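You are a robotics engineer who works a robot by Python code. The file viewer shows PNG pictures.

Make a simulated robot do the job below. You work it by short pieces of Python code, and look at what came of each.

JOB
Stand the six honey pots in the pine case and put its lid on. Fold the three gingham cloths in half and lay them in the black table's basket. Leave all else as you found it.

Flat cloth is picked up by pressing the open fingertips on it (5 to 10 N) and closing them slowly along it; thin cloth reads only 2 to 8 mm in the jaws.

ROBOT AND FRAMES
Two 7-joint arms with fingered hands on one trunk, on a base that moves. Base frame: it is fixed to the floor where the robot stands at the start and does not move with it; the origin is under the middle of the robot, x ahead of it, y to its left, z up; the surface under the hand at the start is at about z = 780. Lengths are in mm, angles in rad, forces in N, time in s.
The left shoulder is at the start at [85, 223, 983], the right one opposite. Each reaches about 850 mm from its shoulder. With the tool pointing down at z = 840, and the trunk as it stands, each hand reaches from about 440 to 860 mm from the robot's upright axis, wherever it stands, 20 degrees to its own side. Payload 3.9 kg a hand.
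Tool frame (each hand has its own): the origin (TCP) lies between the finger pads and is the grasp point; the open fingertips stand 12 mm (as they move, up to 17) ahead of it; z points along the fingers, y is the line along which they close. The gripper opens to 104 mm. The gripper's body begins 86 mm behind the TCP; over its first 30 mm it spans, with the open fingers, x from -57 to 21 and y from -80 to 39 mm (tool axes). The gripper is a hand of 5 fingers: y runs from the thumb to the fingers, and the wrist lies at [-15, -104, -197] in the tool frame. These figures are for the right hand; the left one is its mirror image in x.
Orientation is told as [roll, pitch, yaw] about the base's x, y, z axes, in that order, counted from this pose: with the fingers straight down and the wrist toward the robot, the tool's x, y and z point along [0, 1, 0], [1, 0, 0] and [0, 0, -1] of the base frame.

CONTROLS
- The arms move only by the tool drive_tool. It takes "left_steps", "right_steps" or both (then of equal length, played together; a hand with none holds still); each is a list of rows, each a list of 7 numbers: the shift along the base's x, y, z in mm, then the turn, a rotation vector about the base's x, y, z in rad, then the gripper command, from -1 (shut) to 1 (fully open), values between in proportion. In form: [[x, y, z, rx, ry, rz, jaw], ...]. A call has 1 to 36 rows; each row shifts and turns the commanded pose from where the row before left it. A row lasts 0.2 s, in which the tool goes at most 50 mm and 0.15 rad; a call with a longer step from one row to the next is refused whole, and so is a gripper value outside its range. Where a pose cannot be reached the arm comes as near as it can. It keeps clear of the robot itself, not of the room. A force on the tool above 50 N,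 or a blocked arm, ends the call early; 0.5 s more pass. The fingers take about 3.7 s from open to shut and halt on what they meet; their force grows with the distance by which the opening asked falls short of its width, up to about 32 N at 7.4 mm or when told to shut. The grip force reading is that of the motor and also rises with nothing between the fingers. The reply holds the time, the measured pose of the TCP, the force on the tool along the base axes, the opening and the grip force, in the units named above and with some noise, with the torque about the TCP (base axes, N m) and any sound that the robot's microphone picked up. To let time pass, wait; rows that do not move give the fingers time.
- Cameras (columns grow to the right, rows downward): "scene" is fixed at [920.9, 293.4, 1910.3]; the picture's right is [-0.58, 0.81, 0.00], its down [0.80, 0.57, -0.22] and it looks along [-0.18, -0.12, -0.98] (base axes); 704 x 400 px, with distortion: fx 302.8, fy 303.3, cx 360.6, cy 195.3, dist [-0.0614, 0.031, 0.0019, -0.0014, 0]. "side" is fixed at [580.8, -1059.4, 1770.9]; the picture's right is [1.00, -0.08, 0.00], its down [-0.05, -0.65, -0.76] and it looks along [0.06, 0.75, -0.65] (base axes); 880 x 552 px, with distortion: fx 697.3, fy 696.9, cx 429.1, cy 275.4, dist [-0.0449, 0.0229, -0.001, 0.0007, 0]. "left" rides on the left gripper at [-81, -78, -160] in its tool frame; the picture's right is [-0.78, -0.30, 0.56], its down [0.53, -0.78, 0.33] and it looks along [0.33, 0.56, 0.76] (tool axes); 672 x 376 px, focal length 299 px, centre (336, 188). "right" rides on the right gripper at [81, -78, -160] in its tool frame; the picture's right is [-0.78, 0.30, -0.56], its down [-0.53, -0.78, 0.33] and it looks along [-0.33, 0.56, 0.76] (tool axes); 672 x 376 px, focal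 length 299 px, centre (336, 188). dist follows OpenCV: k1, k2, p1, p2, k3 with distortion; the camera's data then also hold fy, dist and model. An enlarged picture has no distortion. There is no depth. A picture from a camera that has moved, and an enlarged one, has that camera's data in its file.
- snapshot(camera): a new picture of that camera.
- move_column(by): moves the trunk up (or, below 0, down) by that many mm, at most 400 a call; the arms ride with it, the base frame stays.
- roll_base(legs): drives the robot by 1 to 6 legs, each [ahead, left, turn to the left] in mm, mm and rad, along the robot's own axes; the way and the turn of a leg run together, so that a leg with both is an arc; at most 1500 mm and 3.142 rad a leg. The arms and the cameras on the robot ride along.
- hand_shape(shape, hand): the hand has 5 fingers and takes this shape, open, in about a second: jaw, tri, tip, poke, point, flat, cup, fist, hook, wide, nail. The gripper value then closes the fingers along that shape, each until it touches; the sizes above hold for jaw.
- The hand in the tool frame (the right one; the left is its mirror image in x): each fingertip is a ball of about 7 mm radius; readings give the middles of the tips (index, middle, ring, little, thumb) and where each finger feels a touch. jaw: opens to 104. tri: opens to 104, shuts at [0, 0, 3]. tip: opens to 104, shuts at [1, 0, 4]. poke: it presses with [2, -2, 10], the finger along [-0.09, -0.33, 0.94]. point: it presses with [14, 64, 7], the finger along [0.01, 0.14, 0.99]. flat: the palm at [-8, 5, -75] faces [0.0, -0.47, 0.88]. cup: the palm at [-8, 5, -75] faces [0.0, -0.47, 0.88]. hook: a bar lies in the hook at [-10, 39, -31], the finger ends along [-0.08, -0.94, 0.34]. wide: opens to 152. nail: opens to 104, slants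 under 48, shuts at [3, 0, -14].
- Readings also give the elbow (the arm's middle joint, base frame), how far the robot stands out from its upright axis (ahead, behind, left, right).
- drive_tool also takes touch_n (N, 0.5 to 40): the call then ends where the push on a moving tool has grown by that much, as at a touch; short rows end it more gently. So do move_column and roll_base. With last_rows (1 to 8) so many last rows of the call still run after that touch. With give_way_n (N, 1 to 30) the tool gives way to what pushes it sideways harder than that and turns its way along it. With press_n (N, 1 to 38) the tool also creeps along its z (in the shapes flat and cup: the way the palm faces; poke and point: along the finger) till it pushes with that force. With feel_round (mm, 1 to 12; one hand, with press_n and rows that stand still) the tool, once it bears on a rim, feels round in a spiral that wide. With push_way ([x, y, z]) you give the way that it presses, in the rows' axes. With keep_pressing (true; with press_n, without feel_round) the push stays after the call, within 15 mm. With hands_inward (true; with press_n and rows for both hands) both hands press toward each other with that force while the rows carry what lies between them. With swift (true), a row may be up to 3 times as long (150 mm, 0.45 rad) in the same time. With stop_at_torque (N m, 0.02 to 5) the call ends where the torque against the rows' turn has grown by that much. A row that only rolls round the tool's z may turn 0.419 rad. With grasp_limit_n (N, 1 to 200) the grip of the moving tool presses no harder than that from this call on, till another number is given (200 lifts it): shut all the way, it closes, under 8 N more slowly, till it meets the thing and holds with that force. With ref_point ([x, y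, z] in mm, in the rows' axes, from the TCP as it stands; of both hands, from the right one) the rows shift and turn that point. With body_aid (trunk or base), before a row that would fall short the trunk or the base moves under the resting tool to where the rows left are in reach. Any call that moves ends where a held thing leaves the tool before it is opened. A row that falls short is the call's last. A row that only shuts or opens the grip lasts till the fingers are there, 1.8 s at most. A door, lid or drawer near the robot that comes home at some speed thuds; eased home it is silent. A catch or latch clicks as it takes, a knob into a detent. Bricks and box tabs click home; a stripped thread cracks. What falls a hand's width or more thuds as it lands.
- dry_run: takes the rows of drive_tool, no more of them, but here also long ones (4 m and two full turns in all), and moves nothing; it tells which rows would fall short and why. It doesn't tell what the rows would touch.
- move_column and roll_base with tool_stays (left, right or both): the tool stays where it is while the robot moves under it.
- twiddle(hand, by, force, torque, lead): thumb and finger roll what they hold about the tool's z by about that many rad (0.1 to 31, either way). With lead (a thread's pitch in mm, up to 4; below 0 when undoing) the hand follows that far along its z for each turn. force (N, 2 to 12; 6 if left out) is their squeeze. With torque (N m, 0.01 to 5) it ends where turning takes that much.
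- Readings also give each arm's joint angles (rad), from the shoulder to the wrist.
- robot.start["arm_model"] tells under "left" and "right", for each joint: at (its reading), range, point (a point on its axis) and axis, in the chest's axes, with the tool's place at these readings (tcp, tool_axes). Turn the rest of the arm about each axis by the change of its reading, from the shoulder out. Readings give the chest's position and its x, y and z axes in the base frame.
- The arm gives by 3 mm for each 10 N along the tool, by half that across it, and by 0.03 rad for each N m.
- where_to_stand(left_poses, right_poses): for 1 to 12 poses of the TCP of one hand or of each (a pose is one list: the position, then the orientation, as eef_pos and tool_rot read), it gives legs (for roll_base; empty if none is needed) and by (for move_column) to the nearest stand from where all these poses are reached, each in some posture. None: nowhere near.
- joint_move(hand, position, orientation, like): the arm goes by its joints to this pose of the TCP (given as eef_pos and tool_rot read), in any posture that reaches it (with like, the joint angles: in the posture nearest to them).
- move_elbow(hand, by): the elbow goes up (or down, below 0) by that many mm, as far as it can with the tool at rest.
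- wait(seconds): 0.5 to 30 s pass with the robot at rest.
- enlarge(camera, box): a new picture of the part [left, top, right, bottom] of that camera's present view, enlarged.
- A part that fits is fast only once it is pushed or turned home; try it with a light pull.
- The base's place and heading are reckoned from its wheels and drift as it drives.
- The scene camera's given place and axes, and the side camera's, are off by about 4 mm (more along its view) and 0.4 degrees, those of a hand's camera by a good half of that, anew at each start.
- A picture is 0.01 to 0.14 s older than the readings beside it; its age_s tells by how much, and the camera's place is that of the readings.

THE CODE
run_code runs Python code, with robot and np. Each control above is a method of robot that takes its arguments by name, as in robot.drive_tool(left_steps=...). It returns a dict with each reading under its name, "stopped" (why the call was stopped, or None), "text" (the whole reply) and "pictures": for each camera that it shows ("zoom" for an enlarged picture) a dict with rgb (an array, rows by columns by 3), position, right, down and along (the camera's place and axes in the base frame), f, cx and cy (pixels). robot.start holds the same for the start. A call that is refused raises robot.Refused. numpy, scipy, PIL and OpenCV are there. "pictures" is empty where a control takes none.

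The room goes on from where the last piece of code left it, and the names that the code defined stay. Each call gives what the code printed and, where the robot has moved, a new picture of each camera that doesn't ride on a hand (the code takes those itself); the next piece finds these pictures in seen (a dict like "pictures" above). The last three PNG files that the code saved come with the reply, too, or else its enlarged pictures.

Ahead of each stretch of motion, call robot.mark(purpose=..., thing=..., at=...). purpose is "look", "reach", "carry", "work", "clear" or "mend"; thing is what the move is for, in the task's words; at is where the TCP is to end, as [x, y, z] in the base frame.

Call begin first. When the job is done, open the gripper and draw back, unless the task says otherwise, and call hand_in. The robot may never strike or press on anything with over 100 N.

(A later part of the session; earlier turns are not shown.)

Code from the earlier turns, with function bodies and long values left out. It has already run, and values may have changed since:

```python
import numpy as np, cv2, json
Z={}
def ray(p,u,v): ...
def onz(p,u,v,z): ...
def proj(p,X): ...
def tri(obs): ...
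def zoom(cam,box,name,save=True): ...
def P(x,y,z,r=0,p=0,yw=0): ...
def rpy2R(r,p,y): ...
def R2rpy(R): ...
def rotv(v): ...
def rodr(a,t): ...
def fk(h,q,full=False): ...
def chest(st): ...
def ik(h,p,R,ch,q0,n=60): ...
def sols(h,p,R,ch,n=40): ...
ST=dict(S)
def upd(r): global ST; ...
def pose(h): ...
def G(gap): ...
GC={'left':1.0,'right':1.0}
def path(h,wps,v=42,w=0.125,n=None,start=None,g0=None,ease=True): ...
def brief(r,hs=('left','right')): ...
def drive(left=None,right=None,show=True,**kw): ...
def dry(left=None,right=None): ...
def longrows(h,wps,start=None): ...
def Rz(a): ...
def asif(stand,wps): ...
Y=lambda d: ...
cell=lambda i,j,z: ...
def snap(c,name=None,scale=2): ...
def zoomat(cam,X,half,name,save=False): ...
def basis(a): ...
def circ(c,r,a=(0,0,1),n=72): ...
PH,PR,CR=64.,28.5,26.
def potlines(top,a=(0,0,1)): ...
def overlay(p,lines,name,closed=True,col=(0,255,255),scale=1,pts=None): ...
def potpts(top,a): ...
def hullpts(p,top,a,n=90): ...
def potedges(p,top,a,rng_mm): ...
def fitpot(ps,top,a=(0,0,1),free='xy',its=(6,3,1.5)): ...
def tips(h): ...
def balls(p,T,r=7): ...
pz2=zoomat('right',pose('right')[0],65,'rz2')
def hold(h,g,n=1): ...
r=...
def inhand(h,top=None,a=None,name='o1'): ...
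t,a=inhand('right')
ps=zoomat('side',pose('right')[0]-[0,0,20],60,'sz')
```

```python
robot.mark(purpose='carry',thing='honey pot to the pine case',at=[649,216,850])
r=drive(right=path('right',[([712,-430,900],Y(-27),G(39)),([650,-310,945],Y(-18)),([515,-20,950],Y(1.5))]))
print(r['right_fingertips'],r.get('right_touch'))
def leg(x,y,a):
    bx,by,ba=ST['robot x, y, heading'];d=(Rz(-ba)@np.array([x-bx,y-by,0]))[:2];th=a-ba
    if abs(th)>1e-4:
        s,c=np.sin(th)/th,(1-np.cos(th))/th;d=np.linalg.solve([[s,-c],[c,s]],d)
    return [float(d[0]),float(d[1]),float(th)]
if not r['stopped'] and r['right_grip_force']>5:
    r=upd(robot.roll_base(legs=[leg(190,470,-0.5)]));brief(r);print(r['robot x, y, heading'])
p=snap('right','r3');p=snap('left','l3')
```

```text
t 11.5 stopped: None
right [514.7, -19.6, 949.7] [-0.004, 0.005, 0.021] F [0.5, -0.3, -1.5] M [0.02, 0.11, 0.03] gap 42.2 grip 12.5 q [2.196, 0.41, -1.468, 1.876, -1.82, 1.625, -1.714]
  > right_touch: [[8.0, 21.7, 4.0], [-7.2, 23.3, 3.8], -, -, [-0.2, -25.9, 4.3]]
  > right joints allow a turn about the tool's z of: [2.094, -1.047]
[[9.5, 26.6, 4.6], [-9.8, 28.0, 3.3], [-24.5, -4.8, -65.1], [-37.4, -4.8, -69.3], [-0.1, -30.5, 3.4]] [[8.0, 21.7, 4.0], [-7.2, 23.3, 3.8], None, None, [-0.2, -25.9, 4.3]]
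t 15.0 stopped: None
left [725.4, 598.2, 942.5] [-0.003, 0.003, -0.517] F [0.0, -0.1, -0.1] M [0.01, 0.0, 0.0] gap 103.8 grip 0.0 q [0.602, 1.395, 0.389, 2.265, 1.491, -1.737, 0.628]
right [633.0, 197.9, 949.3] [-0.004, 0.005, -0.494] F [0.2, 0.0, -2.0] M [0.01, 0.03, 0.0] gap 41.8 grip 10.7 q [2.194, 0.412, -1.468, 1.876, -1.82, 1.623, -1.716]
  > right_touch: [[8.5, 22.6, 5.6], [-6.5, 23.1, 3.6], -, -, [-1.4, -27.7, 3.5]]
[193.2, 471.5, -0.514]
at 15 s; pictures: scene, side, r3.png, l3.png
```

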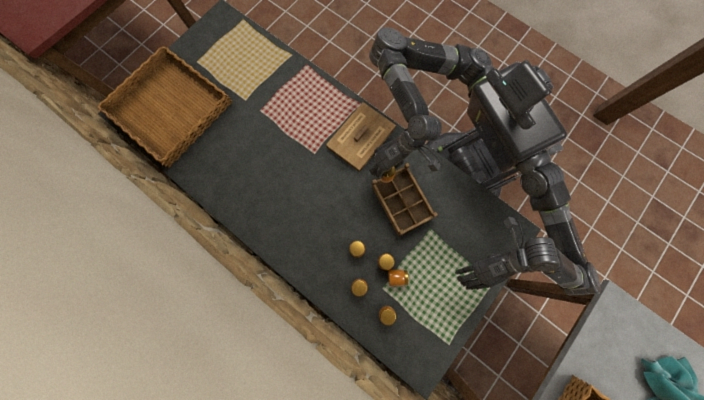

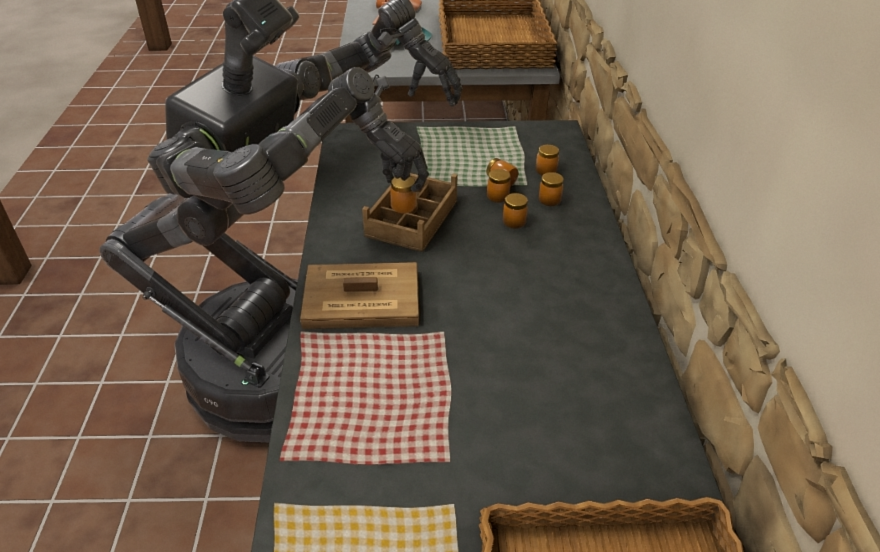

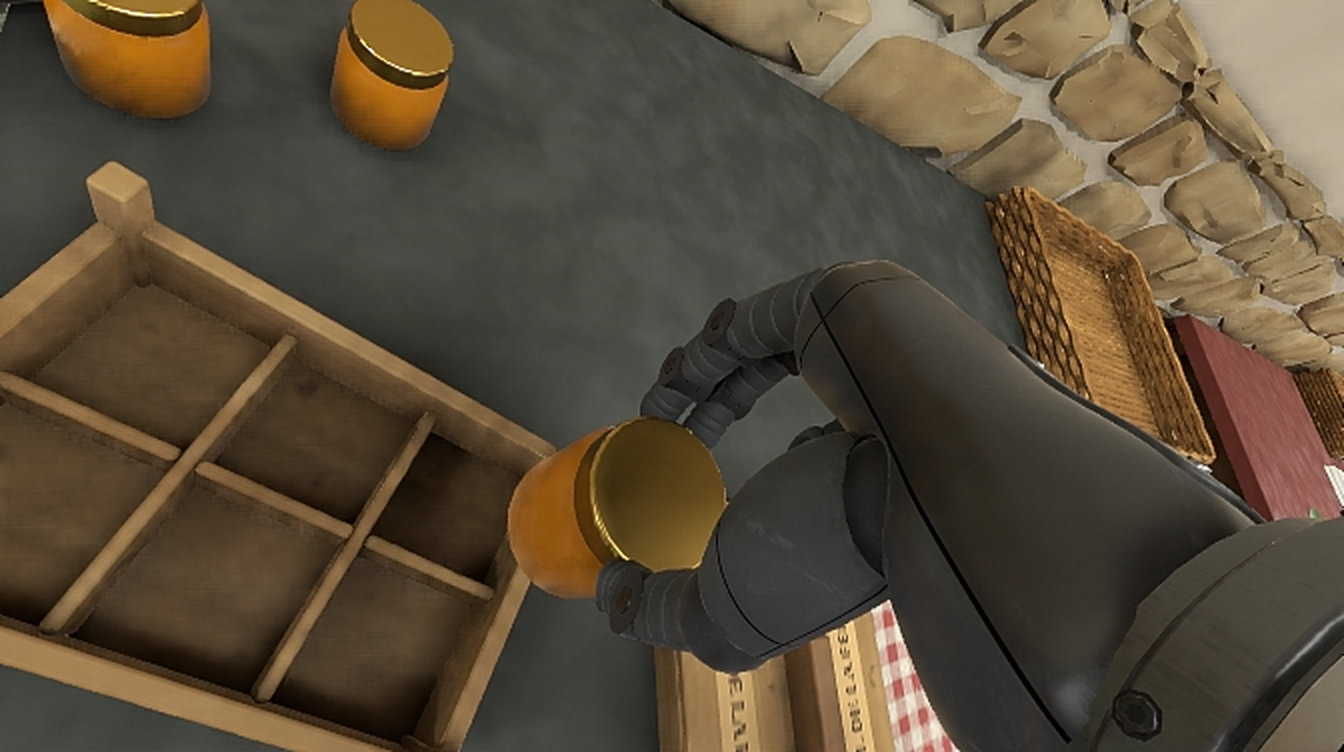

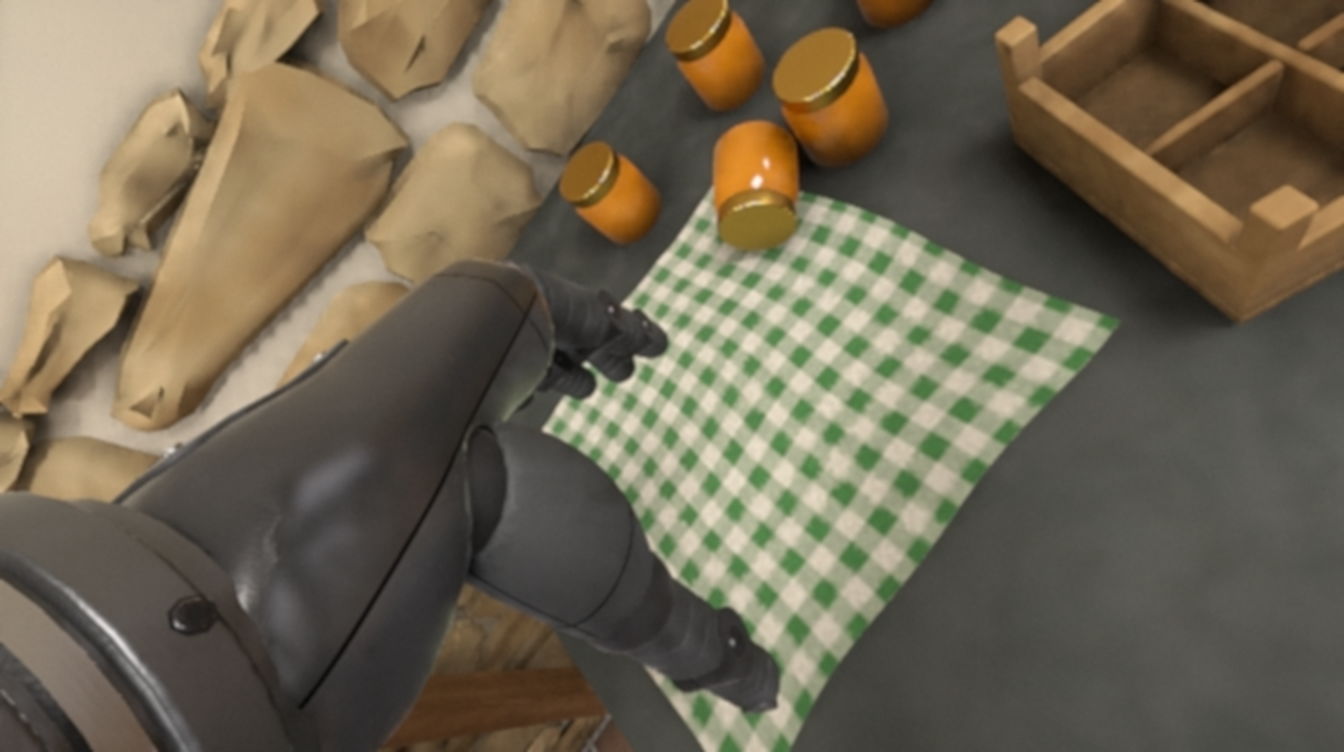

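```python
r3=Z['r3'];l3=Z['l3']
h2=lambda u,v:((u+.5)/2-.5,(v+.5)/2-.5)
for q in [(190,461),(359,536),(291,339),(47,628),(428,415),(261,697),(492,597)]: print(onz(r3,*h2(*q),820))
print('post',onz(r3,*h2(118,182),861),onz(l3,*h2(1017,31),861),onz(l3,*h2(1284,207),861),tri([(r3,*h2(118,182)),(l3,*h2(1017,31))]))
CD=dict(p=66.7,t=4,zd=820,zw=836,zp=861,zf=787,w=8,ps=12,z0=781)
def caselines(cx,cy,a,D=CD):
    u=np.array([np.cos(a),np.sin(a),0]);v=np.array([np.sin(a),-np.cos(a),0]);X=lambda i,j,z:np.array([cx,cy,z])+i*u+j*v
    p,t=D['p'],D['t'];hu,hv=1.5*p-t/2,p-t/2;w=D['w'];L=[]
    rect=lambda i0,i1,j0,j1,z:np.array([X(i0,j0,z),X(i1,j0,z),X(i1,j1,z),X(i0,j1,z)])
    L+=[rect(-hu,hu,-hv,hv,D['zw']),rect(-hu-w,hu+w,-hv-w,hv+w,D['zw']),rect(-hu-w,hu+w,-hv-w,hv+w,D['z0'])]
    L+=[rect(s*p/2-t/2,s*p/2+t/2,-hv,hv,D['zd']) for s in(1,-1)]+[rect(-hu,hu,-t/2,t/2,D['zd'])]
    for s in(1,-1):
        for k in(1,-1): L.append(rect(s*(hu+w),s*(hu+w-D['ps']),k*(hv+w),k*(hv+w-D['ps']),D['zp']))
    return L
pr=zoom('right',[0,60,330,376],'rc',False);pl=zoom('left',[420,0,672,170],'lc',False)
overlay(pr,caselines(649.6,290.6,np.radians(62.6)),'o1',scale=2);overlay(pl,caselines(649.6,290.6,np.radians(62.6)),'o2',scale=2)
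overlay(Z['s_case2'],caselines(649.6,290.6,np.radians(62.6)),'o3');
```

```text
[668.24 327.5  820.  ]
[637.42 267.42 820.  ]
[723.5  299.43 820.  ]
[612.23 357.15 820.  ]
[692.65 241.13 820.  ]
[581.26 296.23 820.  ]
[607.49 210.74 820.  ]
post [758.67 356.95 861.  ] [757.86 354.62 861.  ] [639.02 416.33 861.  ] (array([756.9, 356.5, 863.3]), [0.3, 0.3])
at 15 s; pictures: o1.png, o2.png, o3.png
```

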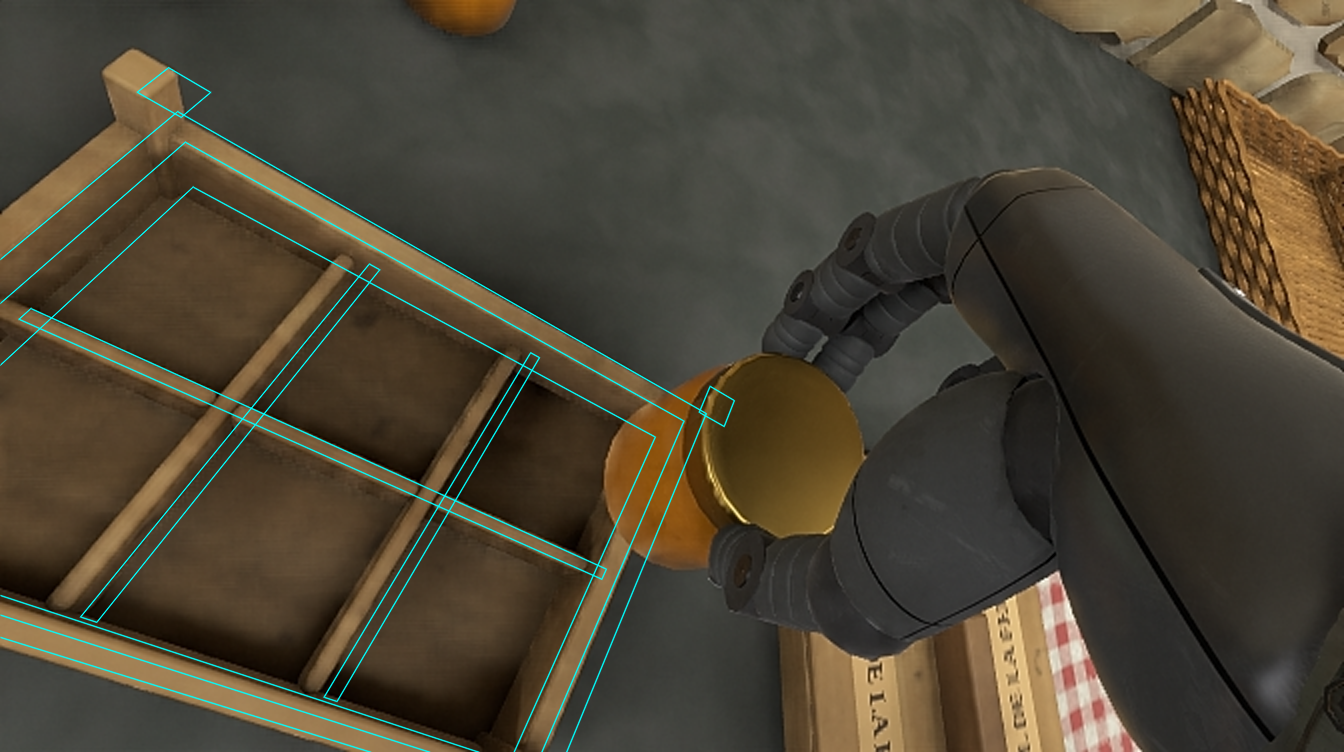

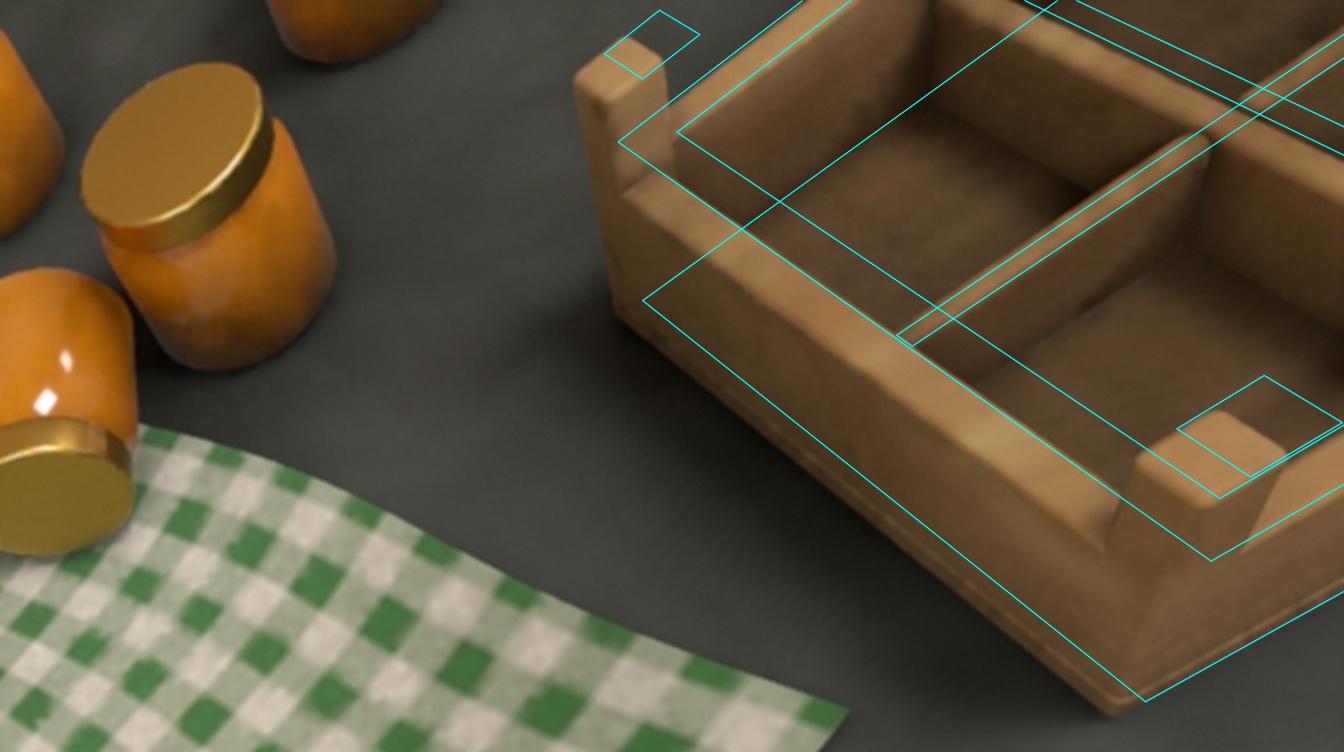

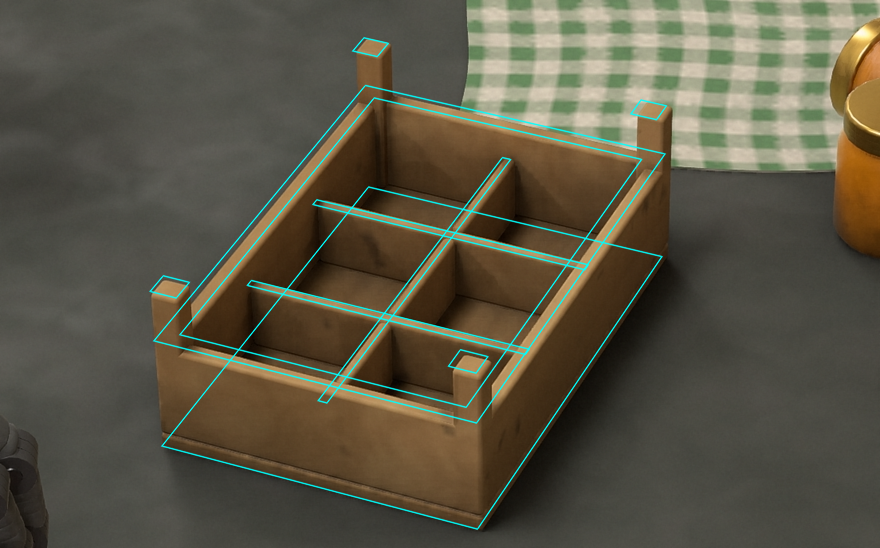

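```python
print(tri([(pr,*h2(222,398)),(pl,*h2(1225,122))]), tri([(pr,*h2(139,76)),(pl,*h2(617,71))]))
CD.update(p=67.2,zd=821,zw=833,zp=862.5,ps=12,w=8,z0=782)
CASE=[652.3,297.6,np.radians(62.9)]
overlay(pr,caselines(*CASE),'o1',scale=2);overlay(pl,caselines(*CASE),'o2',scale=2)
def inhand(h,top=None,a=None,name='o3',free='xyz',its=(4,2,1)):
    p,R=pose(h);top=p+[0,0,1.5] if top is None else top;a=np.array((0,0,1.)) if a is None else a
    pz=zoomat(h,top-np.array(a)*20,60,'hz');T=tips(h)
    mask=np.zeros(pz['rgb'].shape[:2],np.uint8);im=pz['rgb'].astype(float)
    global potedges
    old=potedges
    def pe(pp,t,aa,rg):
        e,N,k=old(pp,t,aa,rg);ok=np.ones(len(e),bool)
        for tt,rr in zip(T[[0,1,4]],(11,11,14)): ok&=np.linalg.norm(e-proj(pp,tt)[0],axis=1)>rr*k
        # thumb base side
        th=proj(pp,T[4])[0];tb=proj(pp,p+R@[0,-30,-50])[0];d=tb-th;s=np.clip((e-th)@d/(d@d),0,1.5);ok&=np.linalg.norm(e-th-s[:,None]*d,axis=1)>(14+12*s)*k
        return e[ok],N[ok],k
    potedges=pe
    try: t,a,E=fitpot([pz],top,a,free=free,its=its)
    finally: potedges=old
    overlay(pz,potlines(t,a),name,pts=E[0][0]);print('in tool',R.T@(t-p),R.T@a,'bottom off',t-PH*a-p)
    return t,a
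inhand('right',free='xyza');t,a=inhand('right',free='xyz')
```

```text
(array([668.4, 328.6, 824.5]), [1.2, 1.2]) (array([757. , 356.8, 862.6]), [0.1, 0.1])
top [632.66 194.65 947.76] axis [ 0.02 -0.08  1.  ] n [43] med res 0.14 mean 0.01
in tool [-3.01  1.25  1.54] [-0.07  0.05 -1.  ] bottom off [ -1.76   1.97 -65.31]
top [630.99 199.8  951.43] axis [0. 0. 1.] n [41] med res 0.3 mean 0.0
in tool [ 0.71 -2.68 -2.12] [-0. -0. -1.] bottom off [ -2.01   1.9  -61.87]
at 15 s; pictures: o1.png, o2.png, o3.png
```

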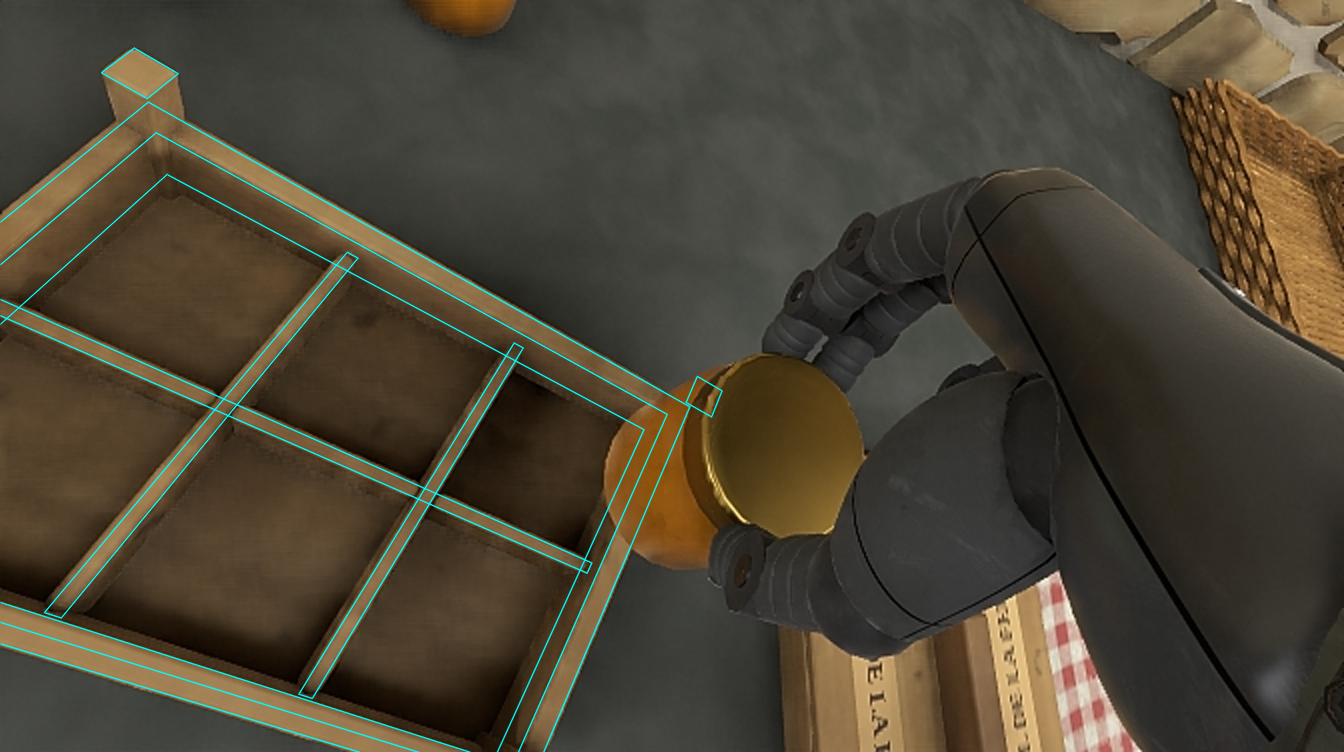

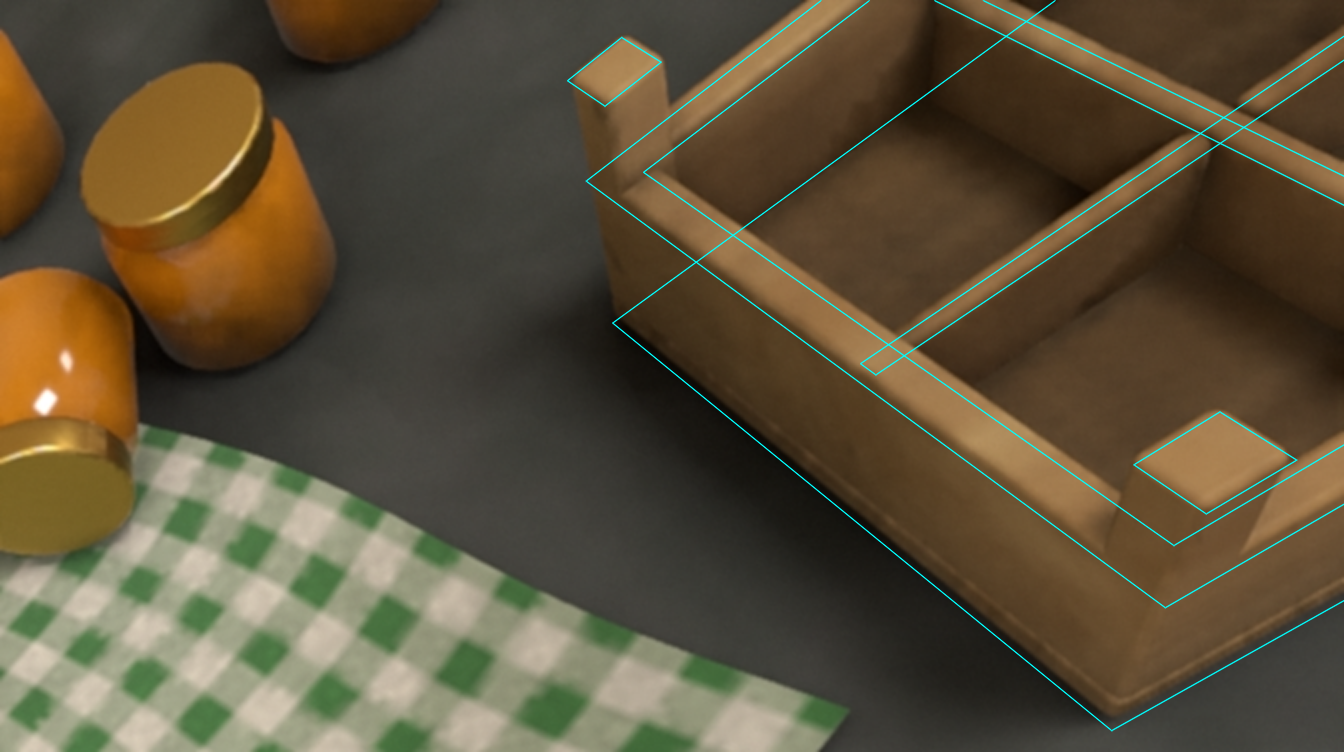

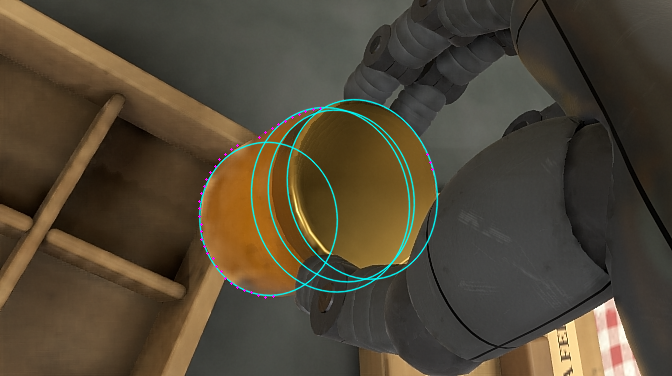

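```python
def cell(i,j,z=0):
    a=CASE[2];return np.array([CASE[0],CASE[1],z])+CD['p']*(i*np.array([np.cos(a),np.sin(a),0])+.5*j*np.array([np.sin(a),-np.cos(a),0]))
tg=cell(-1,1)-[-2,1.9,0]
robot.mark(purpose='carry',thing='honey pot into the pine case',at=[*tg[:2],850])
r=drive(right=path('right',[(tg+[0,0,930],Y(-27.5),G(38)),(tg+[0,0,903],None)],v=25))
print(tg)
d=tg[:2]-pose('right')[0][:2]
r=drive(right=[[d[0],d[1],-5,0,0,0,GC['right']]]+[[0,0,-5,0,0,0,GC['right']]]*8+[[0,0,-3,0,0,0,GC['right']]]*5,touch_n=3.5)
p=snap('right','r4');ps=zoomat('side',cell(0,0,830),110,'sz',True)
```

```text
t 17.0 stopped: None
right [653.1, 219.7, 903.5] [0.004, 0.003, -0.482] F [0.0, -0.4, -1.8] M [0.05, 0.02, 0.03] gap 41.5 grip 13.5 q [2.119, 0.339, -1.529, 1.862, -1.918, 1.567, -1.651]
  > right_touch: [[7.7, 22.2, 4.8], [-7.5, 23.4, 3.0], -, -, [-0.5, -27.0, 4.1]]
  > right joints allow a turn about the tool's z of: [1.92, -1.047]
[653.6  220.57   0.  ]
t 20.2 stopped: stopped in row 14 (right hand): the force on the tool changed by as much as was asked; the commanded pose now lies on the row's line, as far along as the tool got
right [653.2, 221.6, 852.4] [0.004, 0.005, -0.482] F [0.2, 0.2, -0.9] M [0.02, 0.05, 0.01] gap 41.8 grip 14.2 q [2.037, 0.337, -1.599, 1.906, -2.021, 1.52, -1.587]
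  > right_touch: [[8.2, 21.9, 3.9], [-7.2, 21.6, 4.6], -, -, [0.4, -27.0, 4.5]]
  > right joints allow a turn about the tool's z of: [5.236, -1.047]
  > stopped in row 14 (right hand): the force on the tool changed by as much as was asked; the commanded pose now lies on the row's line, as far along as the tool got
at 20 s; pictures: scene, side, r4.png, sz.png
```

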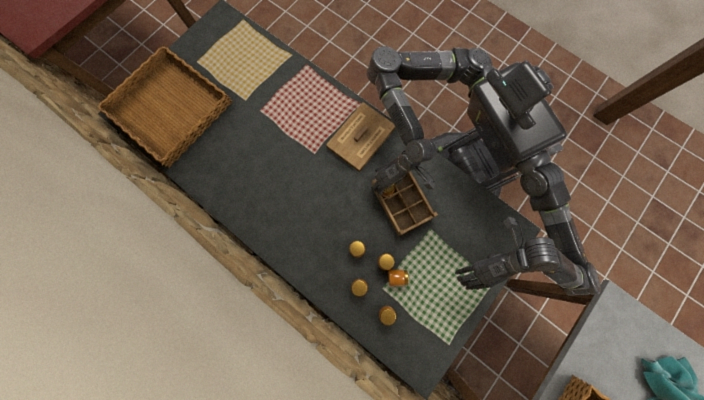

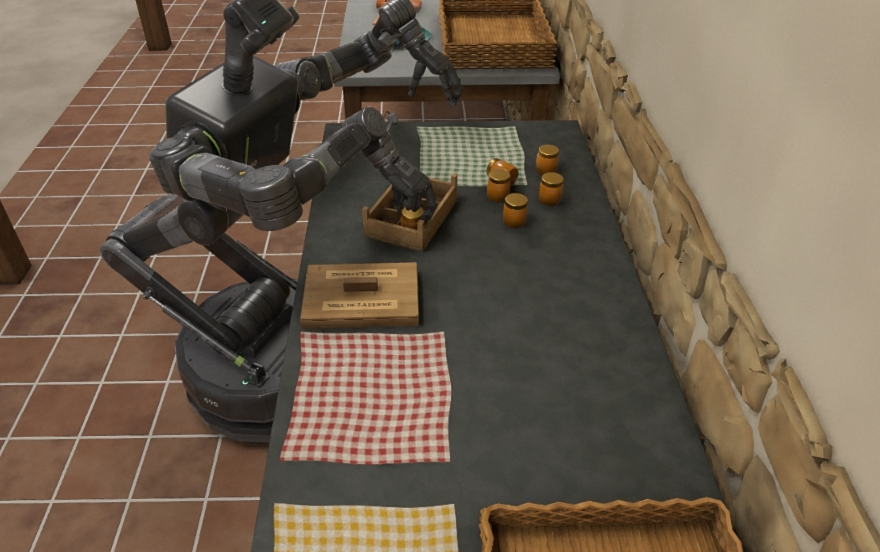

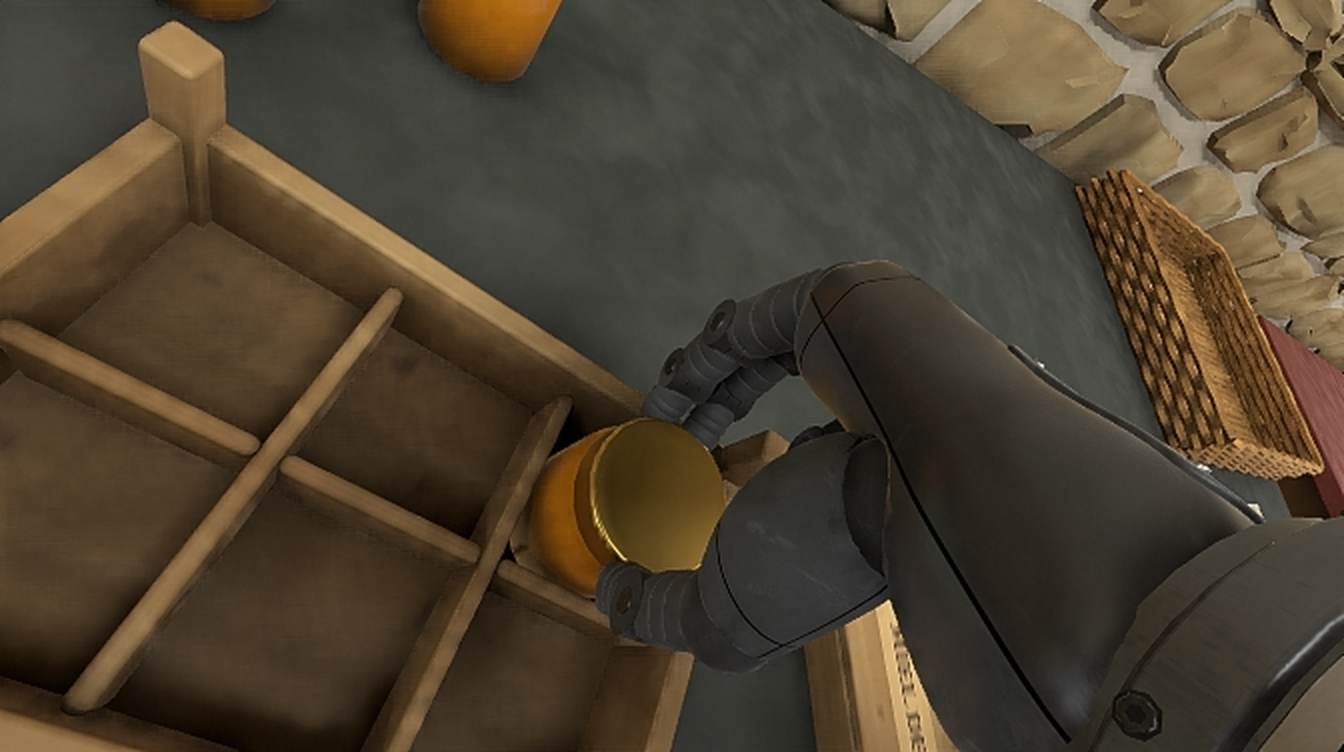

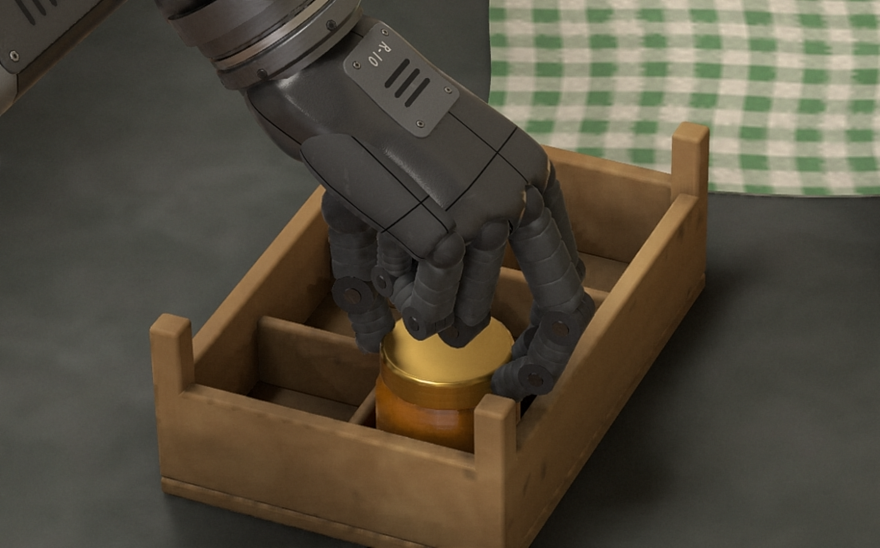

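```python
off=np.array([2.7,7,0])
POT={'A':[891.7,257.3,846],'B':[869.2,365.7,846],'C':[996,340.6,846],'D':[1014.9,473.1,846]}
for k in 'BCD':
    pz=zoomat('left',np.array(POT[k])+off-[0,0,30],60,'lz'+k);t,a,E=fitpot([pz],np.array(POT[k])+off,free='xy');POT[k]=t
t,a,E=fitpot([r3],np.array(POT['A'])+off,free='xy');POT['A']=t
overlay(l3,sum([potlines(POT[k]) for k in 'ABCD'],[]),'o1',scale=2)
pz=zoomat('left',[890,440,812],60,'lzE');tE,aE,E=fitpot([pz],[870,469,812],[-.59,.807,0],free='xyz')
overlay(pz,potlines(tE,aE),'o2',pts=E[0][0])
tE2,aE2,E=fitpot([Z['c_pots']],[867,463,812],[-.59,.807,0],free='xya',its=(3,2,1))
overlay(Z['c_pots'],potlines(tE2,aE2),'o3',pts=E[0][0]);
```

```text
top [872.13 369.61 846.  ] axis [0. 0. 1.] n [80] med res 0.16 mean -0.12
top [997.64 344.17 846.  ] axis [0. 0. 1.] n [70] med res 0.21 mean -0.21
top [1016.35  476.45  846.  ] axis [0. 0. 1.] n [85] med res 0.28 mean -0.28
top [896.35 264.98 846.  ] axis [0. 0. 1.] n [61] med res 0.2 mean -0.11
top [874.45 461.75 807.28] axis [-0.59  0.81  0.  ] n [83] med res 0.27 mean 0.0
top [868.92 461.08 812.  ] axis [-0.6   0.8  -0.05] n [28] med res 0.15 mean -0.01
at 20 s; pictures: o1.png, o2.png, o3.png
```

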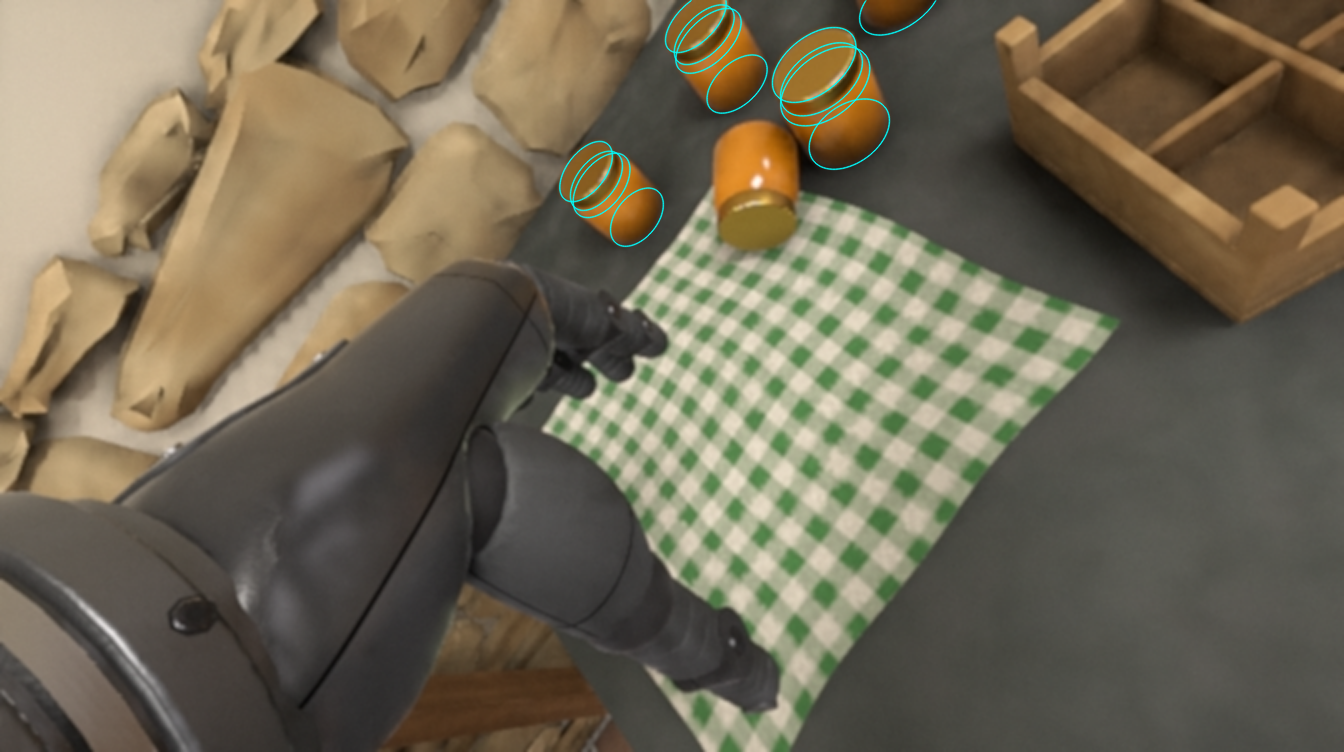

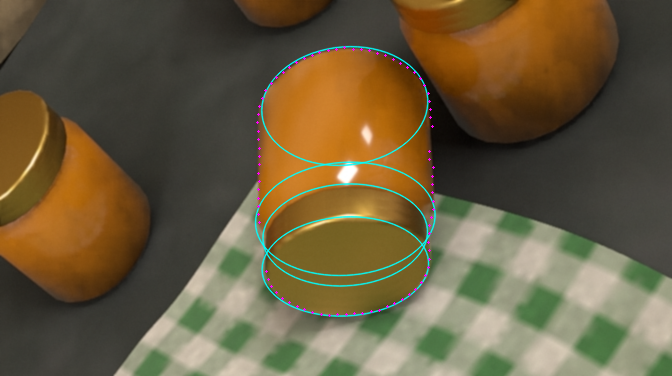

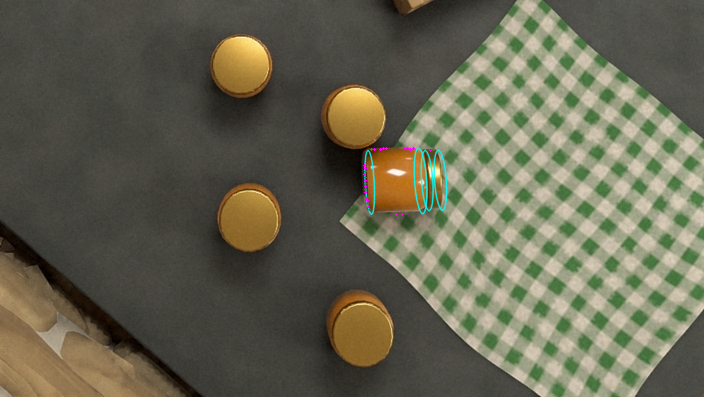

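```python
def both(lw,rw,**k):
    n=max(len(path('left',lw,**k)),len(path('right',rw,**k)))
    return path('left',lw,n=n,**k),path('right',rw,n=n,**k)
robot.mark(purpose='clear',thing='honey pot in the pine case',at=[560,-10,935])
r=drive(right=hold('right',G(60)),show=False)
r=upd(robot.hand_shape(shape='tri',hand='left'));print(r['left_fingertips'])
p0=pose('right')[0]
robot.mark(purpose='reach',thing='honey pot next to the lying one',at=[*POT['B'][:2],844])
Lr,Rr_=both([([850,400,925],Y(-27),G(76)),([872,370,893],None,G(72))],[(p0+[0,0,45],None,G(60)),(p0+[-15,-50,80],Y(-38)),([545,0,930],Y(-80),G(56))])
dry(Lr,Rr_)
r=drive(Lr,Rr_)
p=snap('left','l4');p=snap('right','r5')
pz=zoomat('left',POT['B']-[0,0,25],60,'lz');t,a,E=fitpot([pz],POT['B'],free='xyz');t,a,E=fitpot([pz],POT['B'],free='xy')
pz2=zoomat('left',pose('left')[0]-[0,0,20],75,'lz2')
overlay(pz2,balls(pz2,tips('left')[[0,1,4]])+potlines(t),'o1',scale=2);
```

```text
[[-9.1, 57.6, 2.7], [9.7, 59.3, 4.1], [25.5, -8.7, -50.0], [37.2, -8.5, -56.2], [0.2, -60.0, 2.4]]
every row is in reach
t 26.1 stopped: None
left [870.6, 370.5, 892.7] [0.0, 0.0, -0.47] F [-0.1, 0.4, 0.1] M [-0.05, -0.01, -0.03] gap 70.8 grip 0.0 q [-0.595, 2.416, 0.843, 1.653, 1.541, -0.906, 0.96]
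right [545.3, 0.3, 930.1] [-0.002, 0.0, -1.391] F [-0.2, 0.2, 0.1] M [-0.02, -0.02, 0.01] gap 56.8 grip 0.2 q [2.433, 0.724, -1.885, 1.901, -1.726, 1.773, -1.218]
  > left joints allow a turn about the tool's z of: [1.571, -0.873]
  > right joints allow a turn about the tool's z of: [2.094, -1.396]
top [873.16 369.49 844.77] axis [0. 0. 1.] n [82] med res 0.1 mean 0.0
top [872.61 369.34 846.  ] axis [0. 0. 1.] n [82] med res 0.16 mean -0.11
at 26 s; pictures: scene, side, l4.png, r5.png, o1.png
```

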